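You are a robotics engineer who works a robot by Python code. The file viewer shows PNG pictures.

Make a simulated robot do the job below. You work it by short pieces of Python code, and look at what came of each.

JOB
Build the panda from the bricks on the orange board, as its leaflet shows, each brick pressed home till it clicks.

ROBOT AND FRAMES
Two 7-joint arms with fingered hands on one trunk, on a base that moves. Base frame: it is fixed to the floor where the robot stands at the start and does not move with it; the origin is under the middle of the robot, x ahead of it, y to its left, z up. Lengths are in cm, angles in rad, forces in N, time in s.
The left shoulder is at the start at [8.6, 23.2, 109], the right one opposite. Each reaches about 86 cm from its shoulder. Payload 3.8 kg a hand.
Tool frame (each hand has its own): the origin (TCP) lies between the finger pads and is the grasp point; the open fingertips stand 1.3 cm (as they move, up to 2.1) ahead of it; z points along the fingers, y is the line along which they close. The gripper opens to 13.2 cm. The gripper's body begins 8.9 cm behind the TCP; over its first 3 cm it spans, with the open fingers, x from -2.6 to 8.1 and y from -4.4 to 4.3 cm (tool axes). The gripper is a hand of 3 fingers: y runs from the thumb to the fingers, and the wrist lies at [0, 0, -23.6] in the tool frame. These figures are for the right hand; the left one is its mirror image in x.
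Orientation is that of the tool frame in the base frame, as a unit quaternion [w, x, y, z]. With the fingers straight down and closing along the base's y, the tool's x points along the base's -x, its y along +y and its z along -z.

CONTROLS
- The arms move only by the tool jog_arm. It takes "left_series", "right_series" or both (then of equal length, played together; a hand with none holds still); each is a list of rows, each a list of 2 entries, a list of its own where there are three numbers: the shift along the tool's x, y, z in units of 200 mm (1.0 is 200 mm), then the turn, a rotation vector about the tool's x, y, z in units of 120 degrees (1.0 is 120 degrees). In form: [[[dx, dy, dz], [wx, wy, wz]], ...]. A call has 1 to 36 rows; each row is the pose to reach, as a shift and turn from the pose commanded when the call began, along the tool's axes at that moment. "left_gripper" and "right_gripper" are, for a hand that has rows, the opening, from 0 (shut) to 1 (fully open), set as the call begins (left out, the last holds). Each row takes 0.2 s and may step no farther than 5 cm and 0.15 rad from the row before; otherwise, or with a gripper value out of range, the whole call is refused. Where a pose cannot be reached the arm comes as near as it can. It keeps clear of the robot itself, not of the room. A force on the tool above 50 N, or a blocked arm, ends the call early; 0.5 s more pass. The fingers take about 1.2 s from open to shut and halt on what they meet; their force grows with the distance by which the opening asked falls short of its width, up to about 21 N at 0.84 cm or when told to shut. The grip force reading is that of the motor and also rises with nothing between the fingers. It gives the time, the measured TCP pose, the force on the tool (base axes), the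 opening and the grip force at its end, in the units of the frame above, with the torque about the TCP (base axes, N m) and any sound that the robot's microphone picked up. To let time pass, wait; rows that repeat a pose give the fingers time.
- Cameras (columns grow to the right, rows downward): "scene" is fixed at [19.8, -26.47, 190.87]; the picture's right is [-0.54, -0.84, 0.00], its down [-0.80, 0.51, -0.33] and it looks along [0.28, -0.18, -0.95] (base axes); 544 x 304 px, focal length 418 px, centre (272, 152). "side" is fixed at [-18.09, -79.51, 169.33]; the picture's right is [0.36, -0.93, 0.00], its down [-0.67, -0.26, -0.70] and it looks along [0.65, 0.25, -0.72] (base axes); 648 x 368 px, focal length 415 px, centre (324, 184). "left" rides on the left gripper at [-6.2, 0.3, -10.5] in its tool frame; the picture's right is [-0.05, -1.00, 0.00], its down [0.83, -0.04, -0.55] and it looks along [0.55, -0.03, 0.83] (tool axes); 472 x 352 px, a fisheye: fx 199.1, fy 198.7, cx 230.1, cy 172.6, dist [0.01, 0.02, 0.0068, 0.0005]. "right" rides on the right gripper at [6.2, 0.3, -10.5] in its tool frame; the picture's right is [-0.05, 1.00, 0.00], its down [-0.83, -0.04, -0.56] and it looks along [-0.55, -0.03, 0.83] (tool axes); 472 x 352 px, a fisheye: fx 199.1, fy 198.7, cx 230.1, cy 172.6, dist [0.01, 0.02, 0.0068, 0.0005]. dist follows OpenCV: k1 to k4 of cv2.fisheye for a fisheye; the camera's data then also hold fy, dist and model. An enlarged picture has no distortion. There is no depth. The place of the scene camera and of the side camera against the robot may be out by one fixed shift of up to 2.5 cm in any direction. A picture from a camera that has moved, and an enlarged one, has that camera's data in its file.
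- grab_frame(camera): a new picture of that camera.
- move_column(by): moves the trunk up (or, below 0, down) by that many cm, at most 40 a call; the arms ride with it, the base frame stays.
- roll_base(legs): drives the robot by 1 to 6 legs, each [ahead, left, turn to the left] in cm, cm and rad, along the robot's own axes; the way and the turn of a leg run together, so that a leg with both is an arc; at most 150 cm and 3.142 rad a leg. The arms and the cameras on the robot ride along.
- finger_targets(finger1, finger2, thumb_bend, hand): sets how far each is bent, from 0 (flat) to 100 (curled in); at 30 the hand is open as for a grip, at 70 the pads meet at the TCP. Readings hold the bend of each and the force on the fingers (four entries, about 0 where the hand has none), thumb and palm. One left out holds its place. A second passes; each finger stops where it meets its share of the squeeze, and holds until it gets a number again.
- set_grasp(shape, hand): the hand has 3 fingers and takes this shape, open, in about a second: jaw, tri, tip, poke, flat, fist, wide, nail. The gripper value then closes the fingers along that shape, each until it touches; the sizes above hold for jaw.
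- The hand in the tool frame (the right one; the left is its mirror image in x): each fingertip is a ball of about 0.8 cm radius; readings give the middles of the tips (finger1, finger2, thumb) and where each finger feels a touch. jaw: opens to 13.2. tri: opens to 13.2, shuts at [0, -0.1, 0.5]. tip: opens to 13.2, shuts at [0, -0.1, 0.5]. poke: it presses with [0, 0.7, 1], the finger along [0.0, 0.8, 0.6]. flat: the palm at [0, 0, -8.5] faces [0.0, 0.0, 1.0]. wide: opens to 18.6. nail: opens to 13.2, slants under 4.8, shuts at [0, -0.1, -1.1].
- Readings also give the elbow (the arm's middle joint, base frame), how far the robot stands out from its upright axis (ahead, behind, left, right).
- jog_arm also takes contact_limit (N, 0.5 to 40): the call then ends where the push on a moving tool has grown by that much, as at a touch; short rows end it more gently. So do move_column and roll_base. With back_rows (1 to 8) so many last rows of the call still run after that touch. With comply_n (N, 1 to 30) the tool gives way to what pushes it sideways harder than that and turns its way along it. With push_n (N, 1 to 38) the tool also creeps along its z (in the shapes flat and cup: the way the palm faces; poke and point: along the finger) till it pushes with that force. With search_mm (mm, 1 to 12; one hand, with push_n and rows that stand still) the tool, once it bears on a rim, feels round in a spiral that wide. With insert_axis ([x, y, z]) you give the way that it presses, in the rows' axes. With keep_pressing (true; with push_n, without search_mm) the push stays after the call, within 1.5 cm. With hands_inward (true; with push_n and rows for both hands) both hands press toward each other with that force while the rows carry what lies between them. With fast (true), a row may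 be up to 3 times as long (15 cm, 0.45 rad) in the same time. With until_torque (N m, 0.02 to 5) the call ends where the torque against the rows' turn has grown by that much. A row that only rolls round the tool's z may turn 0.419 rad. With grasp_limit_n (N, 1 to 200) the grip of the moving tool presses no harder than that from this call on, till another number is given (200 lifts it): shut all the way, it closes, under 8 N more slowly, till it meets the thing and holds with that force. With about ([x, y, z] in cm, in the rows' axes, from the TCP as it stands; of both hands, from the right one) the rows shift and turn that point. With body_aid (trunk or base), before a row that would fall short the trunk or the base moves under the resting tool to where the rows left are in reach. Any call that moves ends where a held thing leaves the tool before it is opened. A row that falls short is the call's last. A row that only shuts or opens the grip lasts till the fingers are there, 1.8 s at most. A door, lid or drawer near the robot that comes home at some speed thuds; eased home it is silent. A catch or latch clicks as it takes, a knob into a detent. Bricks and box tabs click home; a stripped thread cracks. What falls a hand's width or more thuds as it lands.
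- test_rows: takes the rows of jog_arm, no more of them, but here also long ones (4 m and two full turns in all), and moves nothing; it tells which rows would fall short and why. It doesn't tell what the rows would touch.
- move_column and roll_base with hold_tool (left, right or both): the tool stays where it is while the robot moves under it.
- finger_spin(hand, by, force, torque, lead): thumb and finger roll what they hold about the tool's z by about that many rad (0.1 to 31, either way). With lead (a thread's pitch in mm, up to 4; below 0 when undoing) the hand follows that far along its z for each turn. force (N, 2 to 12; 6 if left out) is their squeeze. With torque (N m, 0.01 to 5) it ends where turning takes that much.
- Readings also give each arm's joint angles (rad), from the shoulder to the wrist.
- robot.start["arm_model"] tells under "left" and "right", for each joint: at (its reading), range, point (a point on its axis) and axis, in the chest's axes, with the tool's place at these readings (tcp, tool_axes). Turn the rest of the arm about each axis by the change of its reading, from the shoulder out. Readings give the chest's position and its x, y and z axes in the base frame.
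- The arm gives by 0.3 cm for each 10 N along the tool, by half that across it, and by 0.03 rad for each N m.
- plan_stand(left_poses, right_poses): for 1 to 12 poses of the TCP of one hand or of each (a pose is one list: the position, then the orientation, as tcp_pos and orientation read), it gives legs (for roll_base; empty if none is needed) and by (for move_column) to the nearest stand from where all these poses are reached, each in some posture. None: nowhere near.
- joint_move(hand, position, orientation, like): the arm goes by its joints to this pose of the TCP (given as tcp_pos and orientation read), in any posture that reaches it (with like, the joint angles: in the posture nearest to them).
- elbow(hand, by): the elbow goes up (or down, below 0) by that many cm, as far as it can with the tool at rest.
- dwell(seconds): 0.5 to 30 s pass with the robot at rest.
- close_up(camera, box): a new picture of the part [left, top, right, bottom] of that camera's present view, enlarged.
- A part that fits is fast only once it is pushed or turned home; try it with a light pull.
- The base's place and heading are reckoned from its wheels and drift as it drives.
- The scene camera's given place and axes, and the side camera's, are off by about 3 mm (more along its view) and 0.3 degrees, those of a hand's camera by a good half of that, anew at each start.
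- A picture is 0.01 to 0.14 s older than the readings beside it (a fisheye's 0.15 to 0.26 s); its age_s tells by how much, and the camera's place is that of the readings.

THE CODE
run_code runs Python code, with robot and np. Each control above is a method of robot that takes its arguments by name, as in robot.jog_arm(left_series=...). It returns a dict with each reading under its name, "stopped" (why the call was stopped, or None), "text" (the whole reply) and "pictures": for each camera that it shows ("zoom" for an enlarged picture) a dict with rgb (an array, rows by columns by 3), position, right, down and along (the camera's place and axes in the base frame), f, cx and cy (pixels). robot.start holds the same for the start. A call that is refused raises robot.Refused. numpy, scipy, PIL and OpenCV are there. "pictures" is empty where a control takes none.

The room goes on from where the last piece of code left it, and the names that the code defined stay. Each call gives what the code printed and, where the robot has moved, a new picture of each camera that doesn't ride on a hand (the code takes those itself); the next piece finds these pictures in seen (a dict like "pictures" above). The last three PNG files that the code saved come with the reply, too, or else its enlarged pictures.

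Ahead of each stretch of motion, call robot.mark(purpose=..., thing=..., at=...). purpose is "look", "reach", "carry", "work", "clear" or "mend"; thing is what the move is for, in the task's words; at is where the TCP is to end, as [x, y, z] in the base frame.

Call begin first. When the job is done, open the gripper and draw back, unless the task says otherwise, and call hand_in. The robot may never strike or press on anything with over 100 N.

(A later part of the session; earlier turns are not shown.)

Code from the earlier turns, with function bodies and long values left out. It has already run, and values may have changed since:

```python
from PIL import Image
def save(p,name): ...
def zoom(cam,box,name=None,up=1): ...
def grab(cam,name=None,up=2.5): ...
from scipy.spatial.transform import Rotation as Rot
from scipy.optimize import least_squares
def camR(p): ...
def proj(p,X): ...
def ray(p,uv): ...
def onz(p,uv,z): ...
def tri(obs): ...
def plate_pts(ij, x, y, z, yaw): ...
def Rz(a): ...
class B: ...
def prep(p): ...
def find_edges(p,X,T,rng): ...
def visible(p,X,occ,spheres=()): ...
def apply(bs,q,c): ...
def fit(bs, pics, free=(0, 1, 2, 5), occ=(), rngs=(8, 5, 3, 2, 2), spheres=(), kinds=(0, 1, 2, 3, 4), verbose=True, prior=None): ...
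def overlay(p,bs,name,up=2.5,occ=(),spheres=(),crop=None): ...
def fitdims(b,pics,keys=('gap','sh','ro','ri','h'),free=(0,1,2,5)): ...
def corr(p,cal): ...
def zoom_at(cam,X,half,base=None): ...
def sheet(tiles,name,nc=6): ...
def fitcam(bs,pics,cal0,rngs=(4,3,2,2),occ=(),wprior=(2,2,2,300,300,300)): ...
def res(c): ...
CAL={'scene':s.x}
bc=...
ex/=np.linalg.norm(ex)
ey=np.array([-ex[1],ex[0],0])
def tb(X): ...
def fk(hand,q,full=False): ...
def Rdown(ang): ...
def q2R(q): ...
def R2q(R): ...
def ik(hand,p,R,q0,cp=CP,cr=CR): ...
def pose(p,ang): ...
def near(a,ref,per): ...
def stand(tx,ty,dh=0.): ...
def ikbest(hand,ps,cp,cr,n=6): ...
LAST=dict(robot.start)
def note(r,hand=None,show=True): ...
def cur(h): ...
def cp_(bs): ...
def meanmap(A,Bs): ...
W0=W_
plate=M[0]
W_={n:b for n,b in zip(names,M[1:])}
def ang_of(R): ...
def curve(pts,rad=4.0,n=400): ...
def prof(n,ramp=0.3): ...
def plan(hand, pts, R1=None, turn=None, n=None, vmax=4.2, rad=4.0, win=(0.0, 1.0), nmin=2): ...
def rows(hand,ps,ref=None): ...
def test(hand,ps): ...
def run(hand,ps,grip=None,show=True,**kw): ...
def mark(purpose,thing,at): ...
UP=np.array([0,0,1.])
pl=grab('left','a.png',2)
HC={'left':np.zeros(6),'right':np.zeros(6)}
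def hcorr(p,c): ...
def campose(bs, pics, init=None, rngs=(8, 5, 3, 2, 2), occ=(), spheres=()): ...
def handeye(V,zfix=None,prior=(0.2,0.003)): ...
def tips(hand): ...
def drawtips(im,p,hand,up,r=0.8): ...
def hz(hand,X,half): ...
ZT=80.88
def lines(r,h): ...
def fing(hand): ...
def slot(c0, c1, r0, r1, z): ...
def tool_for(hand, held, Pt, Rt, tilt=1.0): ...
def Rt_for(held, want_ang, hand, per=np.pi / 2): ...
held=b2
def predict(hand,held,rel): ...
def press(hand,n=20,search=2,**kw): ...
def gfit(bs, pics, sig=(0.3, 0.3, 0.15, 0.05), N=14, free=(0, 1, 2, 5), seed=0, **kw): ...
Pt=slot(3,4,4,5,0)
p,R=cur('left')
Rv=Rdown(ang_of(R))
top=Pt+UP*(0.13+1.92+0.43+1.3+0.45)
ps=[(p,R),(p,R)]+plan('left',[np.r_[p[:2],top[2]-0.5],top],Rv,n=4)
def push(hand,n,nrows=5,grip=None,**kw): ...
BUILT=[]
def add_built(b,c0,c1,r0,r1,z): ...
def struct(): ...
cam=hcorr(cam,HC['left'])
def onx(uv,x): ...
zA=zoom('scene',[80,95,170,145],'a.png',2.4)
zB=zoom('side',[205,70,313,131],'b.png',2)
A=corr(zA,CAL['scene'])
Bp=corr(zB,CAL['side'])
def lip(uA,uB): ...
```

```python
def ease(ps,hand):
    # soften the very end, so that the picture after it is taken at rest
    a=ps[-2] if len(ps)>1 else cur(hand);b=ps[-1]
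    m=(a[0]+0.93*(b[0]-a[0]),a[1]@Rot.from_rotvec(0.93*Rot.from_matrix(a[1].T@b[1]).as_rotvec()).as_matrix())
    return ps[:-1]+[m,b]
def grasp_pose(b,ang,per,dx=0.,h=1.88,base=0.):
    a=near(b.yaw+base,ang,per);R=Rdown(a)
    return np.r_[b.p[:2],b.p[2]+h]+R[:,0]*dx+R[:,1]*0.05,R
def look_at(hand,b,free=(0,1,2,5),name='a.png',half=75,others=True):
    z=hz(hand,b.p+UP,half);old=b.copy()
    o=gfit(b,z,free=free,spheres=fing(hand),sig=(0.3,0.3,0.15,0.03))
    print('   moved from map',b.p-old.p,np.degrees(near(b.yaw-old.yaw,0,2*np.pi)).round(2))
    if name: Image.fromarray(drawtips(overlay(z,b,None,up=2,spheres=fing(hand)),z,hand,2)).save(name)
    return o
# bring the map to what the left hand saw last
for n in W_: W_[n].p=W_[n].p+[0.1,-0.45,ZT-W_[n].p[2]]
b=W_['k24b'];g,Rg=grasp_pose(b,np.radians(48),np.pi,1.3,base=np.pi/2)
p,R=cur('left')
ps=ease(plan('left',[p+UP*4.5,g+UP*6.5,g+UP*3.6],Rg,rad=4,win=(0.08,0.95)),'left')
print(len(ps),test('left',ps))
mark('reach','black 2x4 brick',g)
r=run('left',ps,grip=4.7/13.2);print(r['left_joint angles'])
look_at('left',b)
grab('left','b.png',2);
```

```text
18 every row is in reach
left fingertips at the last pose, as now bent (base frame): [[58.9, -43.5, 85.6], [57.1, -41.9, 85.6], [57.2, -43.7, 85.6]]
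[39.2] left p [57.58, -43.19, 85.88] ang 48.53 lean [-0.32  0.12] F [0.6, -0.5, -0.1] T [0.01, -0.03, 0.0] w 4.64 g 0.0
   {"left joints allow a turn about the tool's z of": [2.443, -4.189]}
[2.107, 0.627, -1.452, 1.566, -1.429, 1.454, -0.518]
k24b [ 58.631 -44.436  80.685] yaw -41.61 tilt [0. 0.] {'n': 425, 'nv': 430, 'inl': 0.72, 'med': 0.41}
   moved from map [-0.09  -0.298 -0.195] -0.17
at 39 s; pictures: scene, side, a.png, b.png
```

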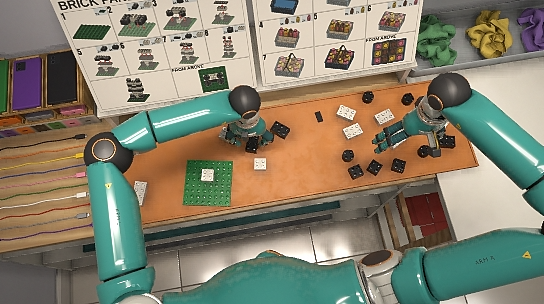

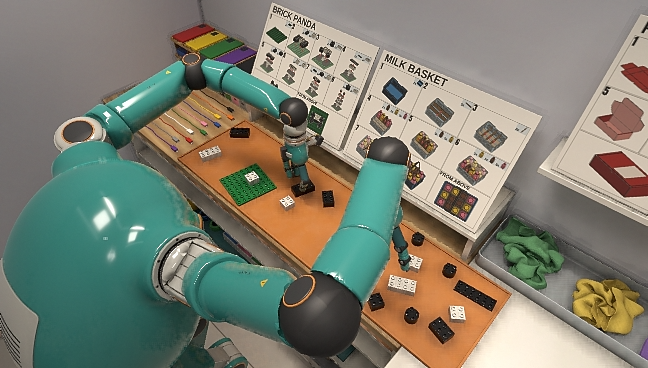

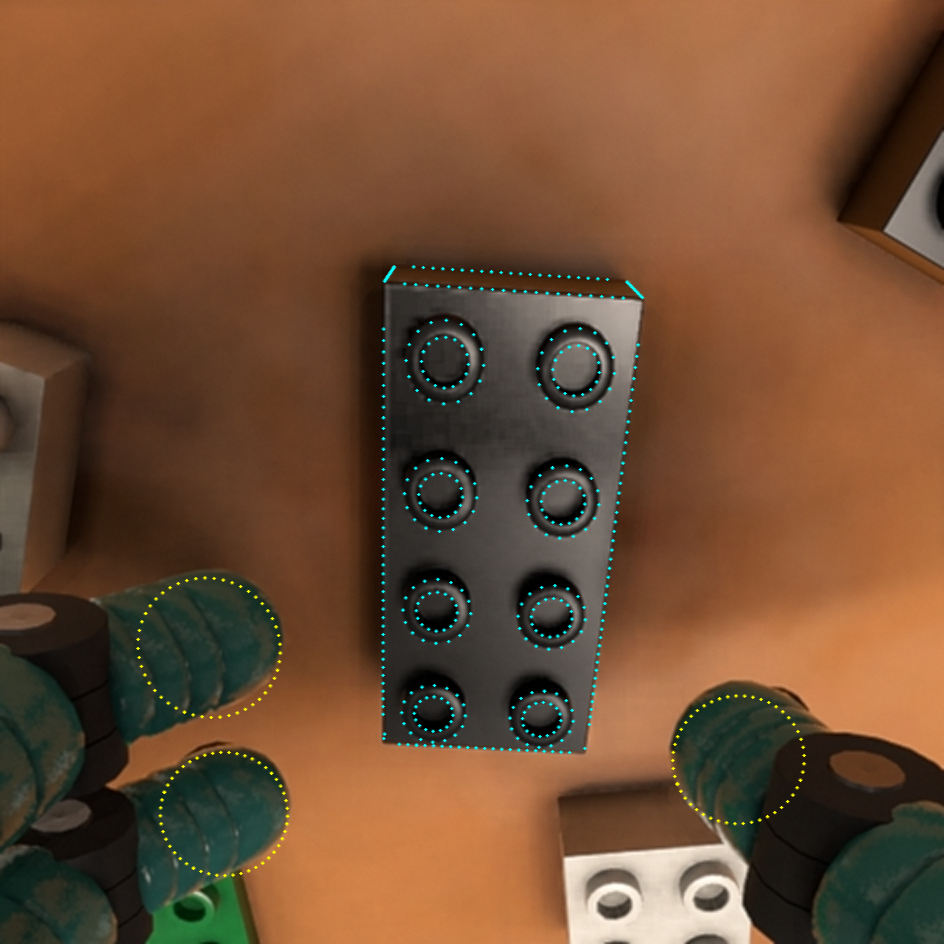

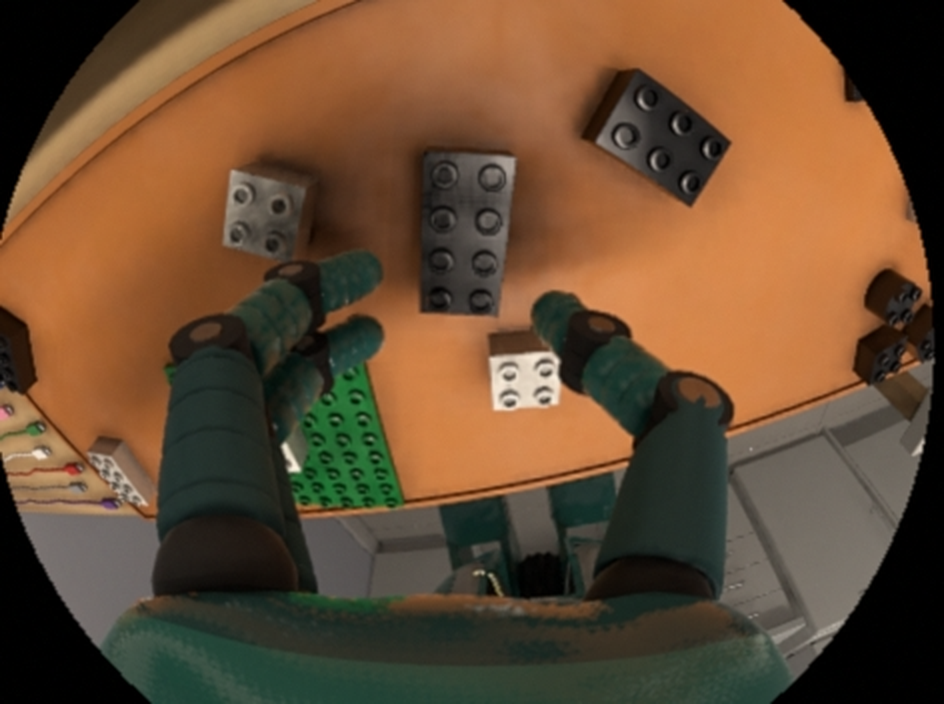

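```python
def close(hand,lim=7,show=True):
    r=run(hand,[cur(hand)],grip=0,grasp_limit_n=lim,show=False);note(r,hand,False)
    print('closed: p',r[hand+'_tcp_pos'],'F',r[hand+'_contact_force'],'w',r[hand+'_width'],'g',r[hand+'_grip_force'],'ff',r[hand+'_finger forces'],'tips',r[hand+'_fingertips'],'t',r['time_s'],r.get('stopped'),r.get('heard'))
    return r
def held_fit(hand,b,name='b.png',half=80,N=10):
    z=hz(hand,b.p+UP,half)
    o=gfit(b,z,free=range(6),spheres=fing(hand)[::8]+fing(hand)[2::8],sig=(0.15,0.15,0.15,0.03),N=N)
    p,R=cur(hand);rel=(R.T@(b.p-p),R.T@b.R)
    print('   in tool',rel[0],'tips in brick',((tips(hand)-b.p)@b.R).round(2).tolist())
    if name: Image.fromarray(drawtips(overlay(z,b,None,up=2),z,hand,2)).save(name)
    return rel
g,Rg=grasp_pose(b,np.radians(48),np.pi,1.3,base=np.pi/2)
r=run('left',plan('left',[g+UP*2.0,g],Rg,n=4,rad=2))
close('left',7)
rel=held_fit('left',b)
```

```text
[40.4] left p [57.79, -43.45, 82.59] ang 48.78 lean [-0.25 -0.03] F [-0.1, 0.3, -0.1] T [0.0, -0.02, -0.01] w 4.64 g 0.1
   {"left joints allow a turn about the tool's z of": [2.443, -3.491]}
closed: p [57.88, -43.51, 82.86] F [1.4, 1.4, 2.1] w 1.91 g 1.4 ff [0.4, 0.3, 0.0, 0.1, 0.8, 0.0] tips [[-1.16, 2.03, 0.54], [1.21, 2.08, 0.56], [-0.02, -1.95, 0.52]] t 41.7 None None
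k24b [ 58.733 -44.302  80.828] yaw -42.14 tilt [-0.423 -0.286] {'n': 387, 'nv': 398, 'inl': 0.69, 'med': 0.4}
   in tool [-1.17  -0.027  2.029] tips in brick [[-0.04, 2.07, 1.46], [-2.41, 2.09, 1.46], [-1.11, -1.92, 1.54]]
at 42 s; pictures: scene, side, b.png
```

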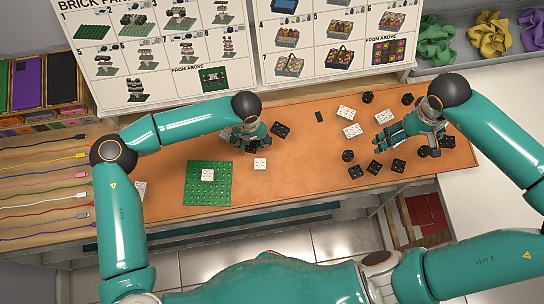

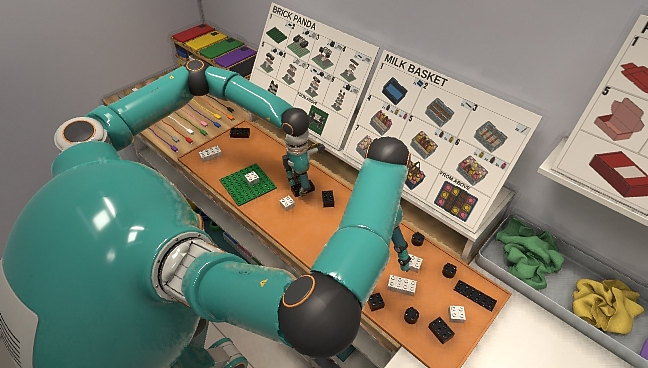

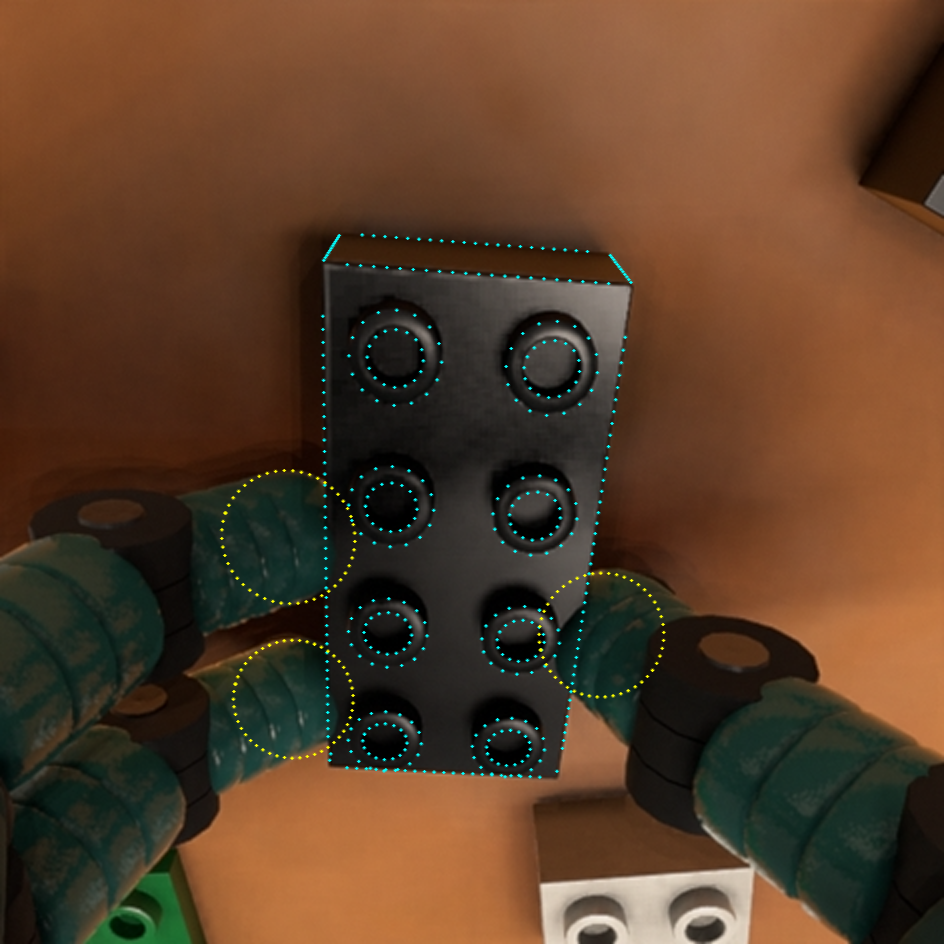

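```python
def uvz(u,v,z): return plate.R@np.array([v,-u,z])
def carry(hand,held,rel,s,ang,per,off=(0,0),hov=1.0,clear=3.5,lim=12,turn=None,via=None,vmax=4.0,lift=None,win=None):
    Pt=slot(*s);Rt=Rt_for(held,ang,hand,per)
    pt,R1=tool_for(hand,held,Pt+uvz(off[0],off[1],hov),Rt)
    p,R=cur(hand);zc=pt[2]-hov+clear
    pts=[np.r_[p[:2],max(p[2]+3.5,zc) if lift is None else p[2]+lift]]+(list(via) if via is not None else [])+[np.r_[pt[:2],zc],pt]
    ps=[(p+UP*0.02,R)]+ease(plan(hand,pts,R1,vmax=vmax,rad=2.0 if via is None else 4.0,turn=turn,win=win or (0.12,0.85)),hand)
    t=test(hand,ps)
    if not t.startswith('every row'): print(t);return None
    mark('carry',THING,pt-UP*hov)
    r=run(hand,ps,grip=0,grasp_limit_n=lim,show=False)
    print('carried:',len(ps),'rows; p',r[hand+'_tcp_pos'],'F',r[hand+'_contact_force'],'w',r[hand+'_width'],'g',r[hand+'_grip_force'],'ff',r[hand+'_finger forces'],'q',r[hand+'_joint angles'],'t',r['time_s'],r.get('stopped'),r.get('heard'))
    predict(hand,held,rel);return r
def measure(hand,held,s,name='a.png',per=np.pi/2,wide=120,fixtilt=False):
    z=hz(hand,held.p+UP,80);z2=hz(hand,slot(*s),wide)
    sp=fing(hand)
    gfit(held,z,free=range(6),spheres=sp[::8]+sp[2::8],sig=(0.12,0.12,0.2,0.03),N=8)
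    S=struct();gfit(S,[z2],free=(0,1,2,5),spheres=sp,occ=[held],sig=(0.2,0.2,0.15,0.02),N=4,verbose=False)
    o=fit(S,[z,z2],free=(0,1,2,5) if fixtilt else range(6),spheres=sp,occ=[held],rngs=(3,2,2));plate.p=S[0].p;plate.R=S[0].R
    if name:
        Image.fromarray(np.hstack([overlay(z,S+[held],None,up=1.7,spheres=sp[::8]),overlay(z2,S+[held],None,up=1.7,spheres=sp)])).save(name)
    d=(held.p-slot(*s))@plate.R;t=np.degrees(plate.R.T@held.R[:,2])
    Rr=plate.R.T@held.R
    print('   offset u %.3f v %.3f z %.3f  dyaw %.2f  tilt u %.2f v %.2f'%(-d[1],d[0],d[2],np.degrees(near(np.arctan2(Rr[1,0],Rr[0,0]),0,np.pi/2)),-t[1],t[0]))
    p,R=cur(hand);rel=(R.T@(held.p-p),R.T@held.R);print('   in tool',rel[0],'tips z',((tips(hand)-held.p)@held.R)[:,2].round(2))
    return rel
THING='black 2x4 brick';held=b;s=(1,2,2,5,0)
plate.R=Rz(plate.yaw);plate.p[2]=80.86
carry('left',held,rel,s,plate.yaw+np.pi/2,np.pi,off=(-0.55,-0.3),clear=3.8)
rel=measure('left',held,s)
```

```text
carried: 11 rows; p [56.29, -23.77, 84.28] F [-0.1, 0.0, 0.1] w 1.96 g 12.0 ff [5.6, 5.9, 0.0, 0.0, 11.5, 0.0] q [2.0, 1.215, -1.48, 2.222, -1.494, 1.365, -0.33] t 44.2 None None
k24b [ 57.221 -24.63   82.463] yaw -34.48 tilt [1.271 1.323] {'n': 364, 'nv': 400, 'inl': 0.69, 'med': 0.38}
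Traceback (most recent call last):
  File "code35", line 31, in <module>
    rel=measure('left',held,s)
  File "code35", line 19, in measure
    S=struct();gfit(S,[z2],free=(0,1,2,5),spheres=sp,occ=[held],sig=(0.2,0.2,0.15,0.02),N=4,verbose=False)
               ~~~~^^^^^^^^^^^^^^^^^^^^^^^^^^^^^^^^^^^^^^^^^^^^^^^^^^^^^^^^^^^^^^^^^^^^^^^^^^^^^^^^^^^^^^^
  File "code29", line 14, in gfit
    for b,c in zip(bs,best[1]): b.p=c.p;b.R=c.R
                      ~~~~^^^
TypeError: 'NoneType' object is not subscriptable
at 44 s; pictures: scene, side, 164_zoom.png, 166_zoom.png
```

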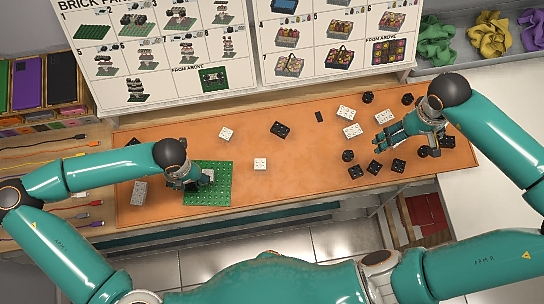

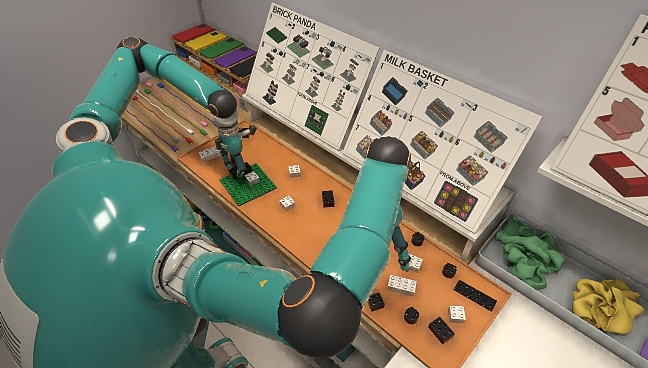

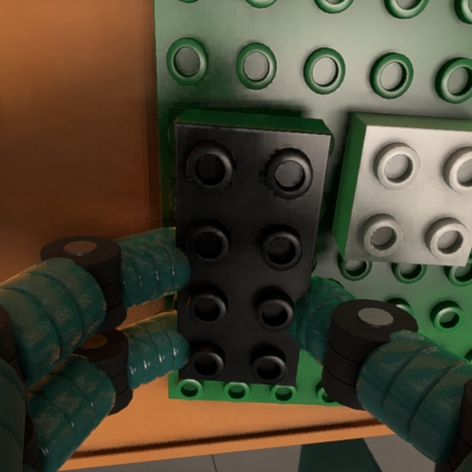

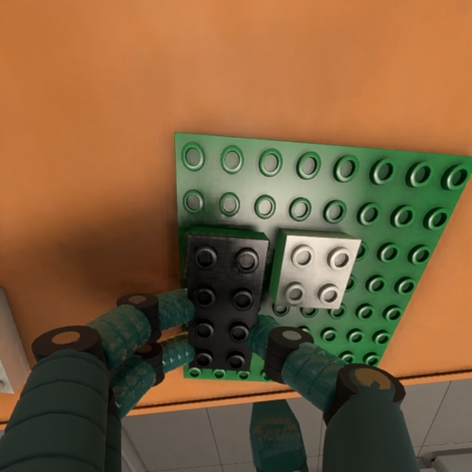

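```python
def gfit(bs,pics,sig=(0.3,0.3,0.15,0.05),N=14,free=(0,1,2,5),seed=0,verbose=True,good=0.74,**kw):
    if isinstance(bs,B): bs=[bs]
    rs=np.random.RandomState(seed);best=None
    for k in range(N):
        c=cp_(bs)
        if k:
            q=np.zeros(6);q[[0,1,2,5]]=rs.randn(4)*sig;apply(c,q,np.mean([b.p for b in c],0))
        try: o=fit(c,pics,free=[f for f in free if f in(0,1,2,5)],rngs=(14,9,6,4) if k%2==0 else (8,5,4),verbose=False,**kw);o=fit(c,pics,free=free,rngs=(4,3,2),verbose=False,**kw)
        except ValueError as e: continue
        if best is None or o['inl']>best[0]['inl']: best=(o,c)
        if o['inl']>good: break
    for b,c in zip(bs,best[1]): b.p=c.p;b.R=c.R
    return fit(bs,pics,free=free,rngs=(2,2),verbose=verbose,**kw)
rel=measure('left',held,s)
```

```text
k24b [ 57.22  -24.626  82.458] yaw -34.55 tilt [1.367 1.102] {'n': 367, 'nv': 399, 'inl': 0.7, 'med': 0.37}
plate [ 55.011 -27.987  80.853] yaw -34.32 tilt [ 0.009 -0.101] {'n': 2231, 'nv': 2418, 'inl': 0.78, 'med': 0.25}
   offset u -0.824 v -0.072 z 0.999  dyaw -0.23  tilt u -1.76 v 0.44
   in tool [-1.256 -0.182  1.819] tips z [1.41 1.3  1.43]
at 44 s; pictures: a.png
```

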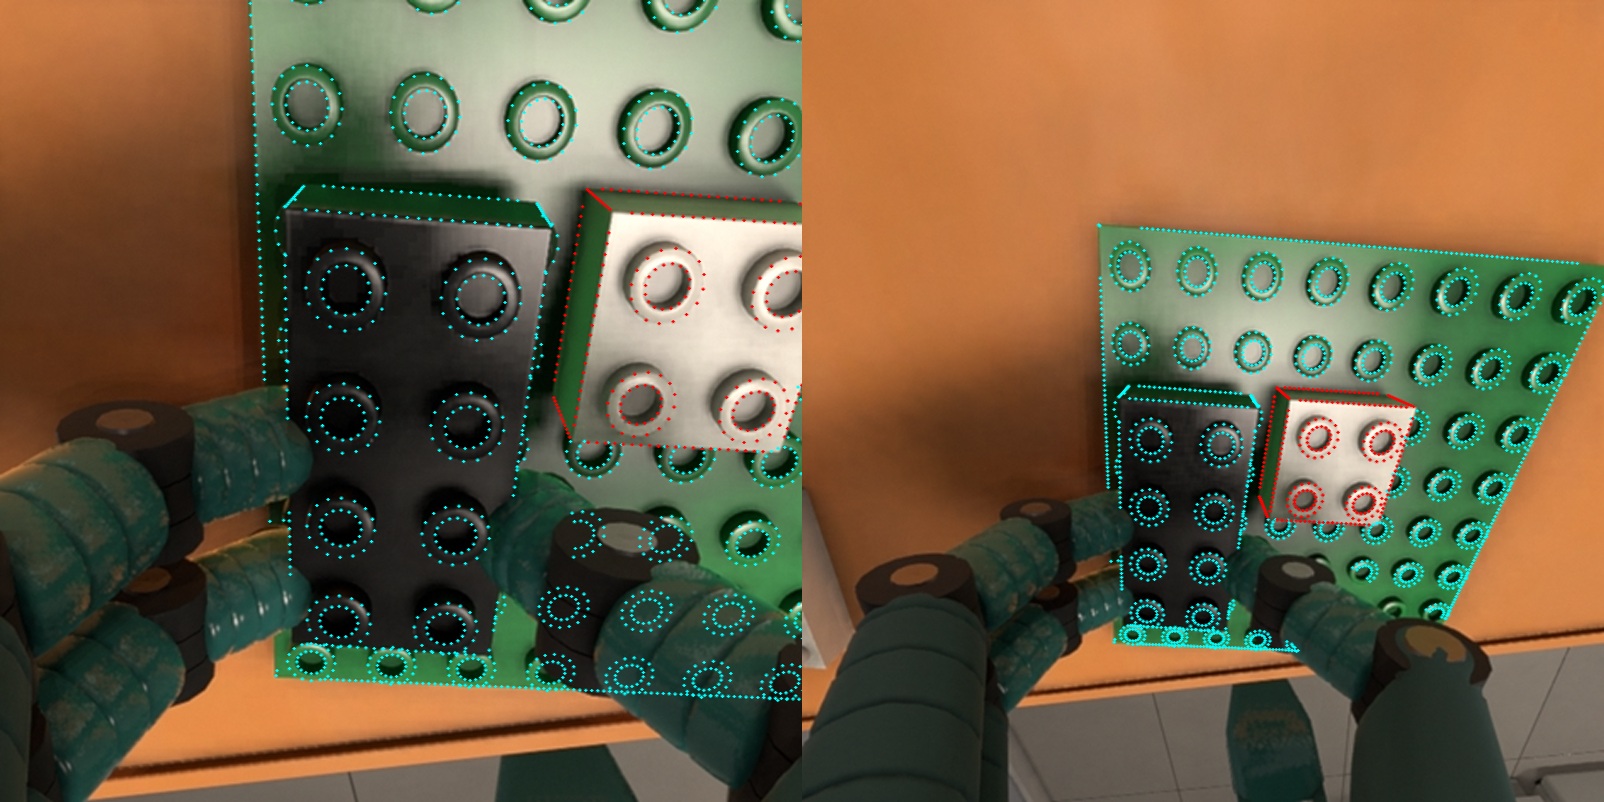

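```python
def align(hand,held,rel,s,z=0.58,off=(0,0),per=np.pi/2,n=3,tilt=1.0):
    Rr=plate.R.T@held.R;Rt=plate.R@Rz(near(0,np.arctan2(Rr[1,0],Rr[0,0]),per))
    pt,R1=tool_for(hand,held,slot(*s)+uvz(off[0],off[1],z),Rt,tilt)
    mark('work',THING,pt-UP*z)
    p,R=cur(hand);mid=pt+(p-pt)*np.array([0.25,0.25,0.6])
    r=run(hand,ease(plan(hand,[mid,pt],R1,n=n,rad=1.),hand),show=False)
    print('aligned: p',r[hand+'_tcp_pos'],'want',pt,'F',r[hand+'_contact_force'],'t',r['time_s'],r.get('stopped'),r.get('heard'))
    predict(hand,held,rel)
def push(hand,n,nrows=5,grip=None,**kw):
    p,R=cur(hand);a={hand+'_series':[[[0,0,0],[0,0,0]]]*nrows}
    if grip is not None: a[hand+'_gripper']=grip
    r=robot.jog_arm(**a,push_n=n,**kw);note(r,hand,False)
    print('pushed: moved',cur(hand)[0]-p,'F',r[hand+'_contact_force'],'mean',r.get(hand+'_mean force'),'T',r[hand+'_wrist_torque'],'w',r[hand+'_width'],'g',r[hand+'_grip_force'],'ff',r[hand+'_finger forces'],'t',r['time_s'],'| stopped:',r.get('stopped'),'| heard:',r.get('heard'))
    return r
align('left',held,rel,s,off=(-0.02,0))
rel=measure('left',held,s)
```

```text
aligned: p [55.95, -24.62, 83.72] want [ 55.85  -24.516  83.855] F [-0.9, 0.7, 0.3] t 45.2 None None
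k24b [ 56.777 -25.43   81.975] yaw -33.68 tilt [0.216 0.587] {'n': 375, 'nv': 404, 'inl': 0.73, 'med': 0.34}
plate [ 54.95  -28.125  80.844] yaw -34.24 tilt [-0.004 -0.134] {'n': 2352, 'nv': 2498, 'inl': 0.8, 'med': 0.26}
   offset u -0.058 v -0.007 z 0.525  dyaw 0.57  tilt u -0.72 v -0.22
   in tool [-1.124 -0.257  1.748] tips z [1.36 1.25 1.35]
at 45 s; pictures: scene, side, a.png
```

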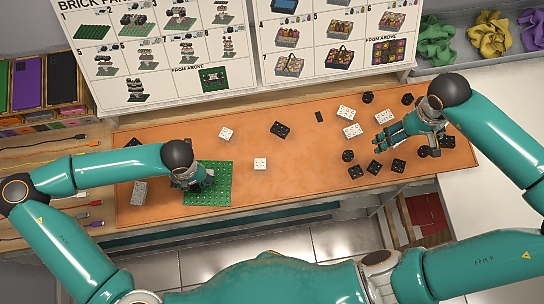

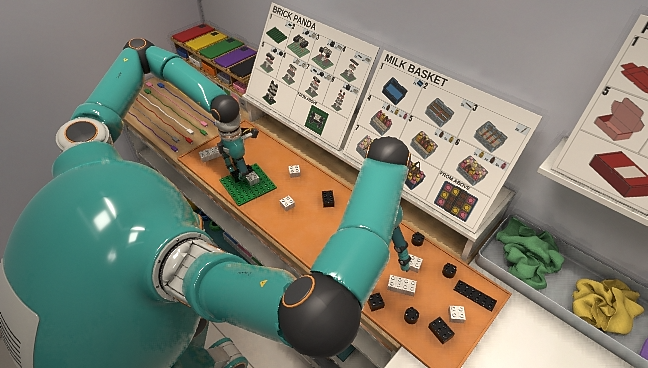

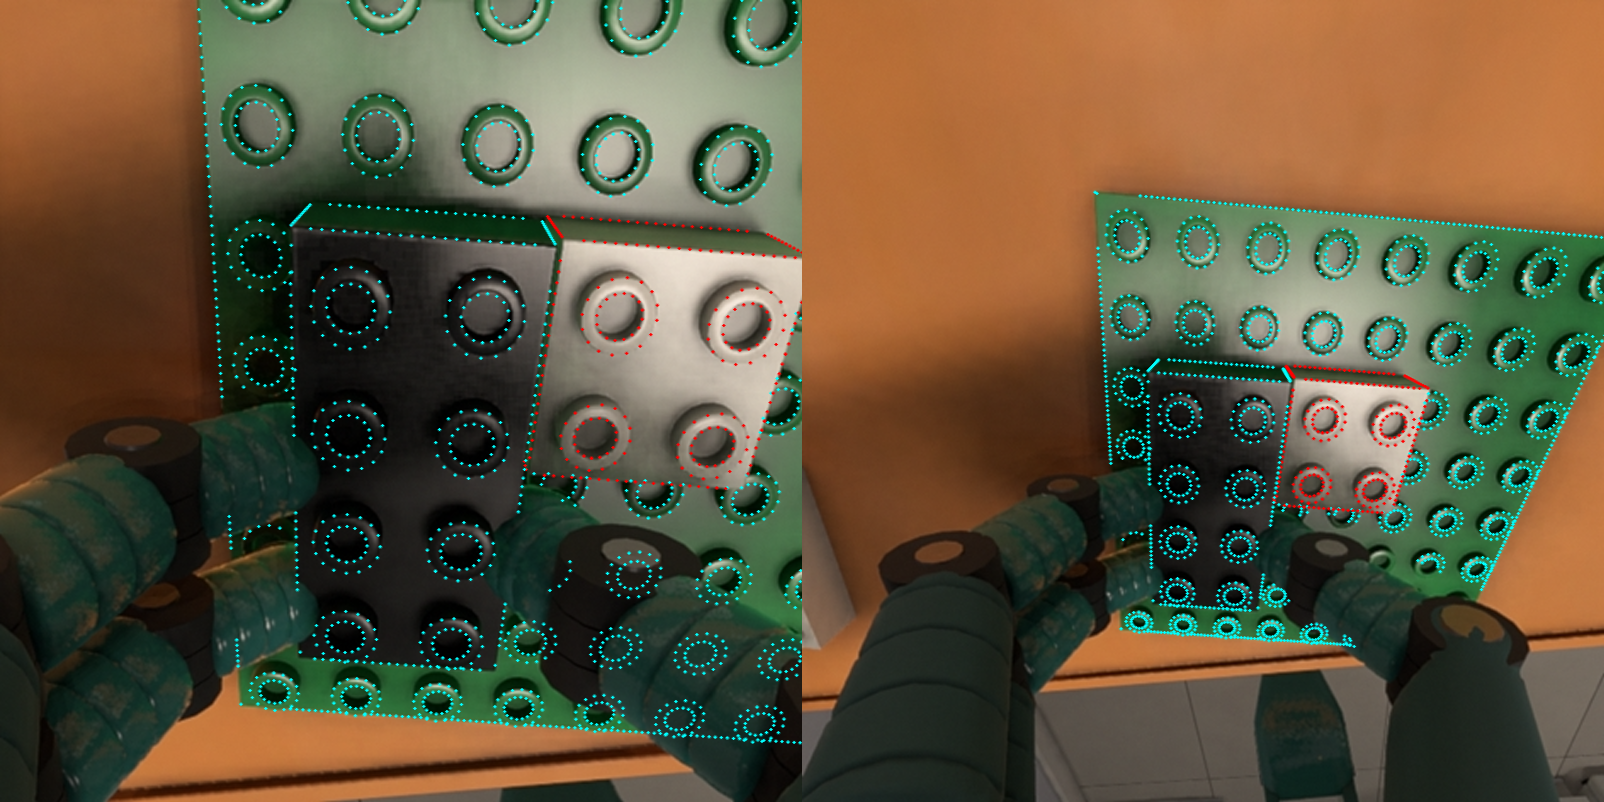

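```python
r=push('left',26,5,grip=0,grasp_limit_n=200)
predict('left',held,rel);held.p[2]=slot(*s)[2]+0.05
rel=measure('left',held,s)
```

```text
pushed: moved [-0.08  0.07 -0.67] F [-1.2, 1.5, 14.9] mean [-0.91, 1.57, 14.41] T [0.09, 0.02, 0.07] w 2.35 g 21.3 ff [10.4, 11.6, 0.0, 0.0, 24.2, 0.1] t 46.6 | stopped: None | heard: None
k24b [ 56.946 -25.241  81.832] yaw -33.76 tilt [2.6   2.699] {'n': 388, 'nv': 430, 'inl': 0.69, 'med': 0.37}
plate [ 55.159 -27.904  80.86 ] yaw -34.01 tilt [-0.048 -0.138] {'n': 2253, 'nv': 2373, 'inl': 0.81, 'med': 0.28}
   offset u -0.009 v -0.009 z 0.364  dyaw 0.25  tilt u -3.83 v 0.61
   in tool [-1.264 -0.021  1.234] tips z [0.87 0.86 0.83]
at 47 s; pictures: scene, side, a.png
```

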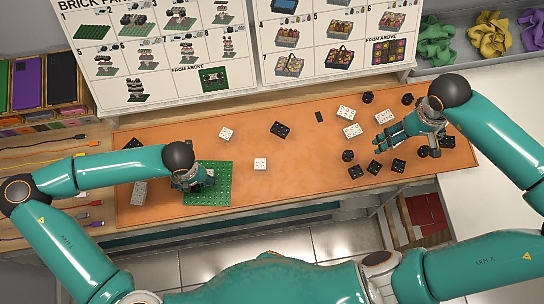

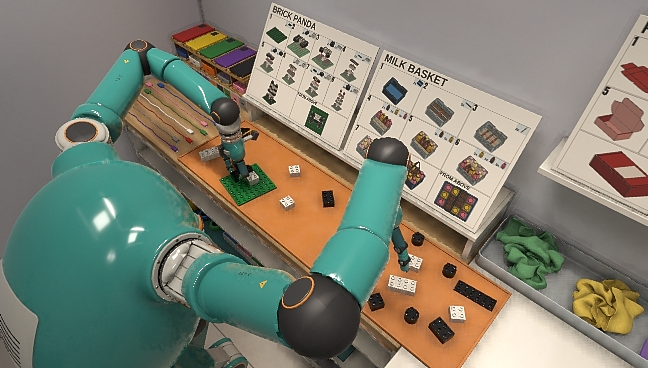

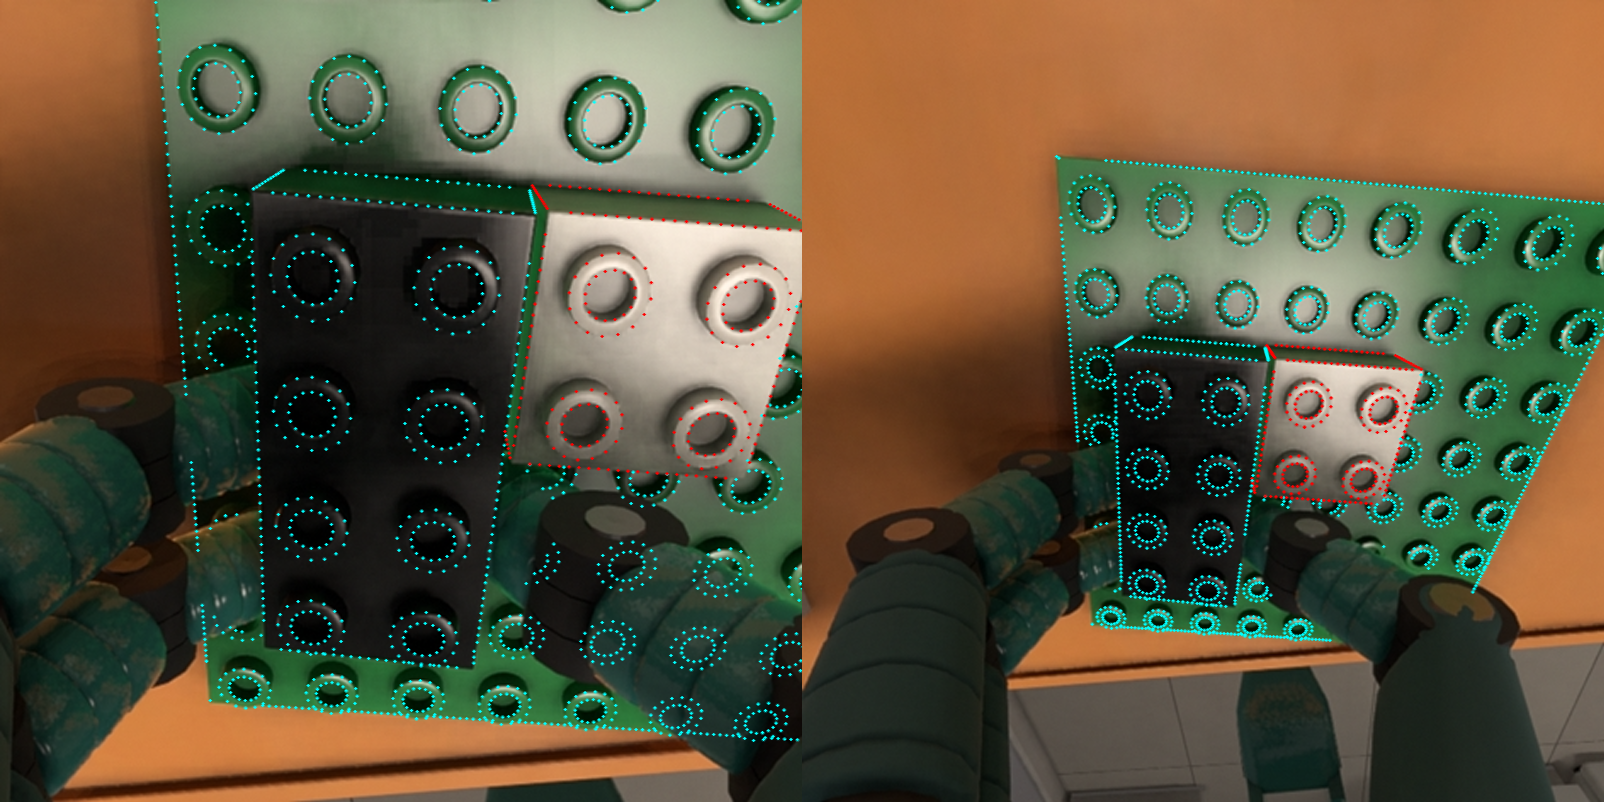

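```python
def cmd(hand):
    # the pose commanded: the measured one, less what the arm gives under the force
    p,R=cur(hand);F=np.array(LAST[hand+'_contact_force']);F=F*(np.linalg.norm(F)>2.5)
    return p-F*np.array([0.015,0.015,0.03]),R
def runc(hand,ps,grip=None,**kw):
    a={hand+'_series':rows(hand,ps,cmd(hand))}
    if grip is not None: a[hand+'_gripper']=float(np.clip(grip,0,1))
    return note(robot.jog_arm(**a,**kw),hand,False)
def top_press(hand,held,s,n,wopen,nrows=8,shift=(0,0),wpress=0.3,zup=0.45,h=None):
    p,R=cur(hand);Rv=Rdown(ang_of(R));h=held.h if h is None else h
    top=slot(*s)+uvz(shift[0],shift[1],0)+UP*(zup+h+(0.43 if held.studs else 0)+1.3+0.25)
    mark('work',THING,top-UP*0.9)
    ps=[(p+UP*0.03,R),(p+UP*0.1,R)]+plan(hand,[np.r_[p[:2],top[2]-0.4],top],Rv,n=4,rad=1.2)
    r=runc(hand,ps,grip=wopen/13.2)
    print('released: p',r[hand+'_tcp_pos'],'want',top,'F',r[hand+'_contact_force'],'w',r[hand+'_width'],r.get('stopped'),r.get('heard'))
    return top
top_press('left',held,s,28,4.2)
z=hz('left',held.p+UP,80);hb=held.copy();gfit(hb,z,free=range(6),spheres=fing('left'),N=6,sig=(0.1,0.1,0.1,0.02))
S=struct();fit(S,z,spheres=fing('left'),occ=[hb]);d=(hb.p-S[0].p)@S[0].R-(slot(*s)-plate.p)@plate.R;print(d,np.degrees(S[0].R.T@hb.R[:,2]))
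overlay(z,S+[hb],'a.png',up=2,spheres=fing('left'));
```

```text
released: p [56.95, -25.16, 85.21] want [ 56.949 -25.253  85.818] F [0.2, 0.2, 0.3] w 4.22 None None
k24b [ 57.018 -25.22   81.928] yaw -34.06 tilt [-0.483 -0.72 ] {'n': 411, 'nv': 430, 'inl': 0.76, 'med': 0.33}
plate [ 55.212 -27.872  80.938] yaw -34.16 tilt [-0.048 -0.138] {'n': 1145, 'nv': 1241, 'inl': 0.73, 'med': 0.33}
[0.005 0.011 0.382] [-0.033 -0.726 57.291]
at 49 s; pictures: scene, side, a.png
```

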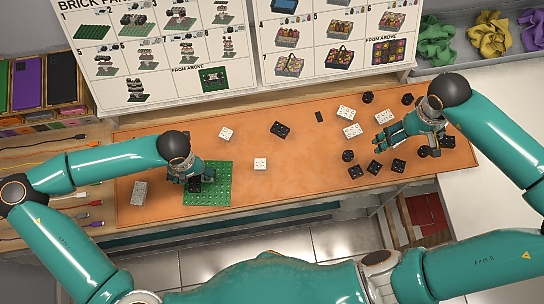

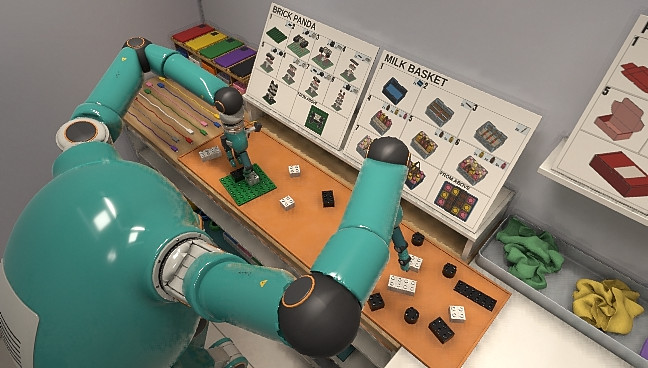

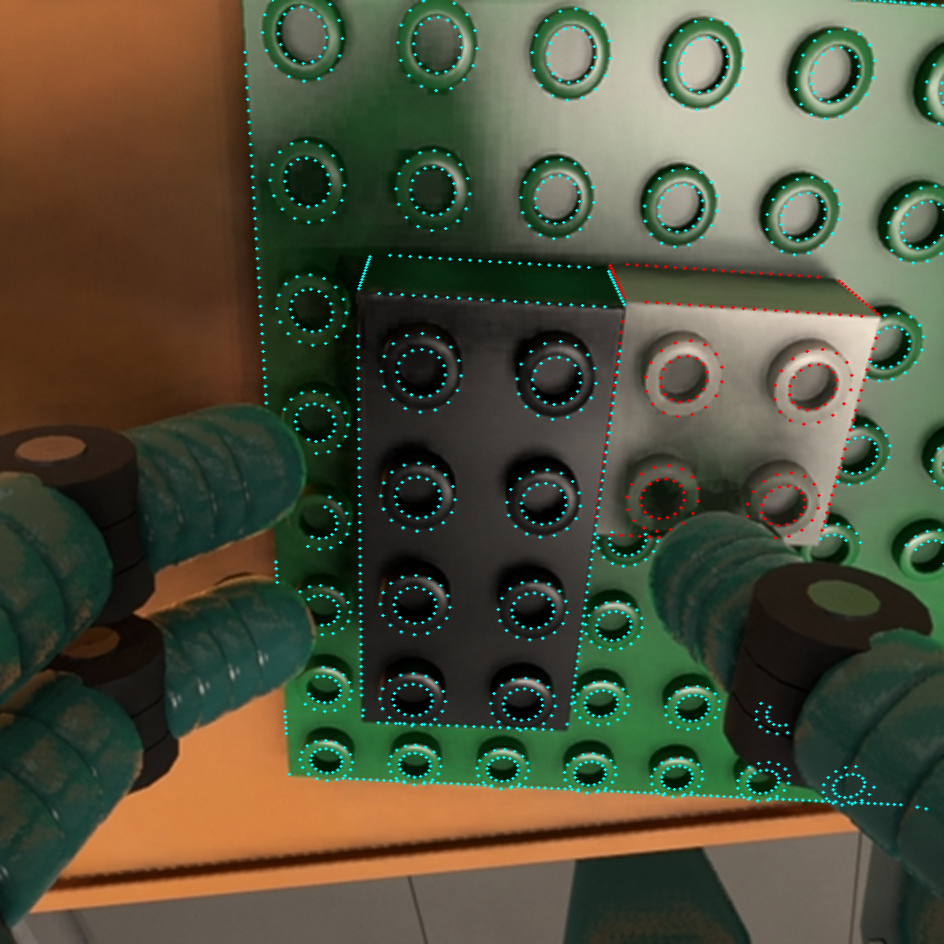

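```python
p,R=cur('left')
run('left',[(p+UP*0.45,R),(p+UP*0.65,R)],show=False)
r=push('left',28,8,grip=0.3/13.2)
lines(r,'left')
```

```text
pushed: moved [-0.15 -0.39 -1.12] F [-5.1, -4.0, 17.6] mean [-0.24, 3.05, 16.72] T [-0.11, 0.12, -0.07] w 0.6 g 8.4 ff [3.8, 4.4, 0.0, 0.1, 22.8, 0.0] t 52.7 | stopped: None | heard: click
time_s: 52.7
left_tcp_pos: [56.75, -25.53, 84.68]
left_orientation: [-0.002, 0.29, 0.957, -0.001]
left_contact_force: [-5.1, -4.0, 17.6]
left_mean force: [-0.24, 3.05, 16.72]
left_wrist_torque: [-0.11, 0.12, -0.07]
left_width: 0.6
left_grip_force: 8.4
left_shape: jaw
left_bend: [73.0, 72.0, 69.0]
left_finger forces: [3.8, 4.4, 0.0, 0.1, 22.8, 0.0]
left_fingertips: [[-1.25, 0.42, 0.18], [1.22, 0.36, 0.14], [0.01, -0.68, 0.12]]
left_touch: [[-0.63, 0.56, 0.93], [1.0, 0.33, 0.68], [-0.32, -0.79, 1.03]]
left_joint angles: [1.995, 1.162, -1.454, 2.166, -1.489, 1.391, -0.333]
left_elbow: [61.88, 4.18, 113.1]
left joints allow a turn about the tool's z of: [2.618, -3.316]
robot x, y, heading: [13.37, -21.85, -0.391]
heard: click
at 53 s; pictures: scene, side
```

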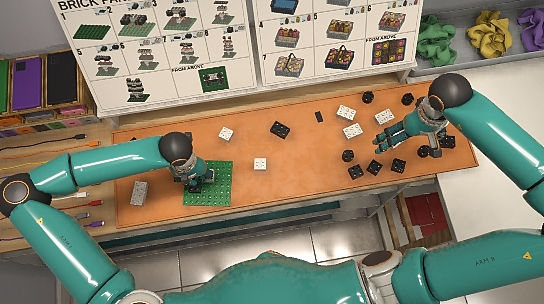

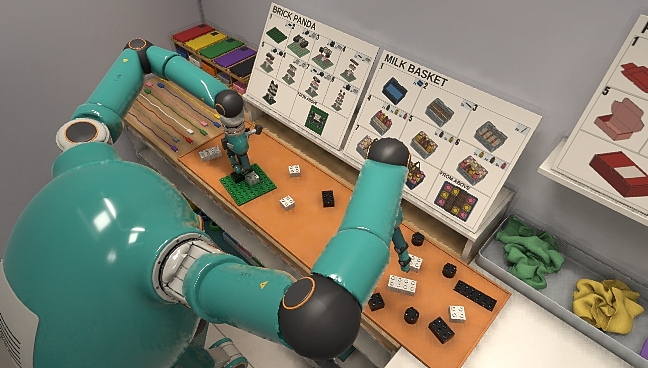

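```python
add_built(held,*s);del W_['k24b']
def hand_spheres(hand,w):
    d=(w-5.0)/2;out=[]
    ch=[[(0,-3.4-d,0.38,0.88),(0,-4.27-0.9*d,-1.44,1.15),(0,-5.9-0.55*d,-4.6,1.35),(0,-3.4,-9.5,1.5)]]
    for x in(-1.2,1.2): ch.append([(x,3.24+d,0.52,0.8),(x,4.6+0.9*d,-1.08,1.1),(x,5.13+0.55*d,-4.64,1.3),(x,3.3,-9.3,1.4)])
    for c in ch:
        c=np.array(c)
        for a,b in zip(c,c[1:]): out+=[a+(b-a)*t for t in(0,.33,.67)]
    sx=1 if hand=='right' else -1
    out+=[np.array(v) for v in[(0,y,-11.2,2.7) for y in(-1.8,0,1.8)]+[(0,0,-15,4.5),(0,0,-19,4.6),(0,0,-23.6,5.8),(sx*6.6,0.3,-10.6,1.9),(sx*4.5,0.3,-12.5,1.6)]]
    return np.array(out)
def sd_brick(b,X):
    x=(X-b.p)@b.R
    def box(x,hx,hy,z0,z1):
        q=np.stack([np.abs(x[:,0])-hx,np.abs(x[:,1])-hy,np.abs(x[:,2]-(z0+z1)/2)-(z1-z0)/2],1)
        return np.linalg.norm(np.maximum(q,0),axis=1)+np.minimum(q.max(1),0)
    if b.round:
        q=np.stack([np.hypot(x[:,0],x[:,1])-1.6,np.abs(x[:,2]-1.175)-1.175],1);return np.linalg.norm(np.maximum(q,0),axis=1)+np.minimum(q.max(1),0)
    d=box(x,b.nx*.8,b.ny*.8,0,b.h)
    return np.minimum(d,box(x,b.nx*.8-.33,b.ny*.8-.33,0,b.h+.43)) if b.studs else d
def clearance(hand,ps,w,skip=(),first=0,held=None,rel=None,top=3):
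    Hs=hand_spheres(hand,w);res={}
    obs=[(n,b) for n,b in W_.items() if n not in skip]+[('built:'+b.name,b) for b in struct() if b.name not in skip]
    for i,(p,R) in enumerate(ps):
        if i<first: continue
        X=Hs[:,:3]@R.T+p;r=Hs[:,3]
        if held is not None:
            g=np.array([(x,y,0) for x in np.linspace(-held.nx*.8,held.nx*.8,5) for y in np.linspace(-held.ny*.8,held.ny*.8,5)])
            X=np.vstack([X,(g@rel[1].T+rel[0])@R.T+p]);r=np.r_[r,np.zeros(len(g))]
        T=X-(bc[0]+[0,0.2,0]);y=T@ey;z=X[:,2];x=T@ex
        dx=np.maximum(np.maximum(-2-x,x-88),0)
        dd={'shelf':np.sqrt(dx**2+np.maximum(28.05-y,0)**2+np.maximum(np.abs(z-90.6)-0.8,0)**2)-r,
            'leaflet':np.where(z>91.4,np.hypot(dx,np.maximum((28.6+(z-92.5)*0.27-y)*0.965,0))-r,9)}
        for n,b in obs: dd[n]=sd_brick(b,X)-r
        for n,d in dd.items():
            if n not in res or d.min()<res[n][0]: res[n]=(round(float(d.min()),2),i,int(d.argmin()))
    o=sorted(res.items(),key=lambda kv:kv[1][0])[:top];return o
def reach(hand,name,ang,per,w,dx=0.,base=0.,h=1.88,hov=3.6,clear=None,turn=None,win=(0.08,0.9),via=(),dry=False,lift=4.5,other=None):
    b=W_[name];g,Rg=grasp_pose(b,ang,per,dx,h,base);p,R=cur(hand)
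    ps=ease(plan(hand,[p+UP*lift]+list(via)+[g+UP*(clear or hov+3.0),g+UP*hov],Rg,rad=4,win=win,turn=turn),hand)
    t=test(hand,ps);print(len(ps),'rows, heading %.1f;'%np.degrees(ang_of(Rg)),t.split('\n')[0] if t.startswith('every') else t)
    print(' way',clearance(hand,ps,w,first=3),' at grasp',clearance(hand,[(g,Rg)],w,skip=(name,)))
    if dry or not t.startswith('every'): return None
    mark('reach',THING,g)
    # what is left of a push is taken up over the first rows
    a={hand+'_series':rows(hand,ps,cmd(hand)),hand+'_gripper':w/13.2}
    if other: a.update(other(len(ps)))
    r=note(robot.jog_arm(**a),hand,False)
    print('reached: p',r[hand+'_tcp_pos'],'want',ps[-1][0],'w',r[hand+'_width'],'q',r[hand+'_joint angles'],'t',r['time_s'],r.get('stopped'),r.get('heard'))
    return r
plate.p=S[0].p;plate.R=Rz(S[0].yaw)
reach('left','k24a',np.radians(198),np.pi,4.6,dx=-1.3,base=np.pi/2,turn=2.5,dry=True)
```

```text
26 rows, heading -161.9; every row is in reach
 way [('built:w22a', (1.41, 3, 0)), ('built:k24b', (1.74, 3, 18)), ('shelf', (1.84, 25, 6))]  at grasp [('shelf', (2.48, 0, 7)), ('w24a', (3.72, 0, 12)), ('leaflet', (4.22, 0, 27))]
at 53 s; pictures: scene, side
```

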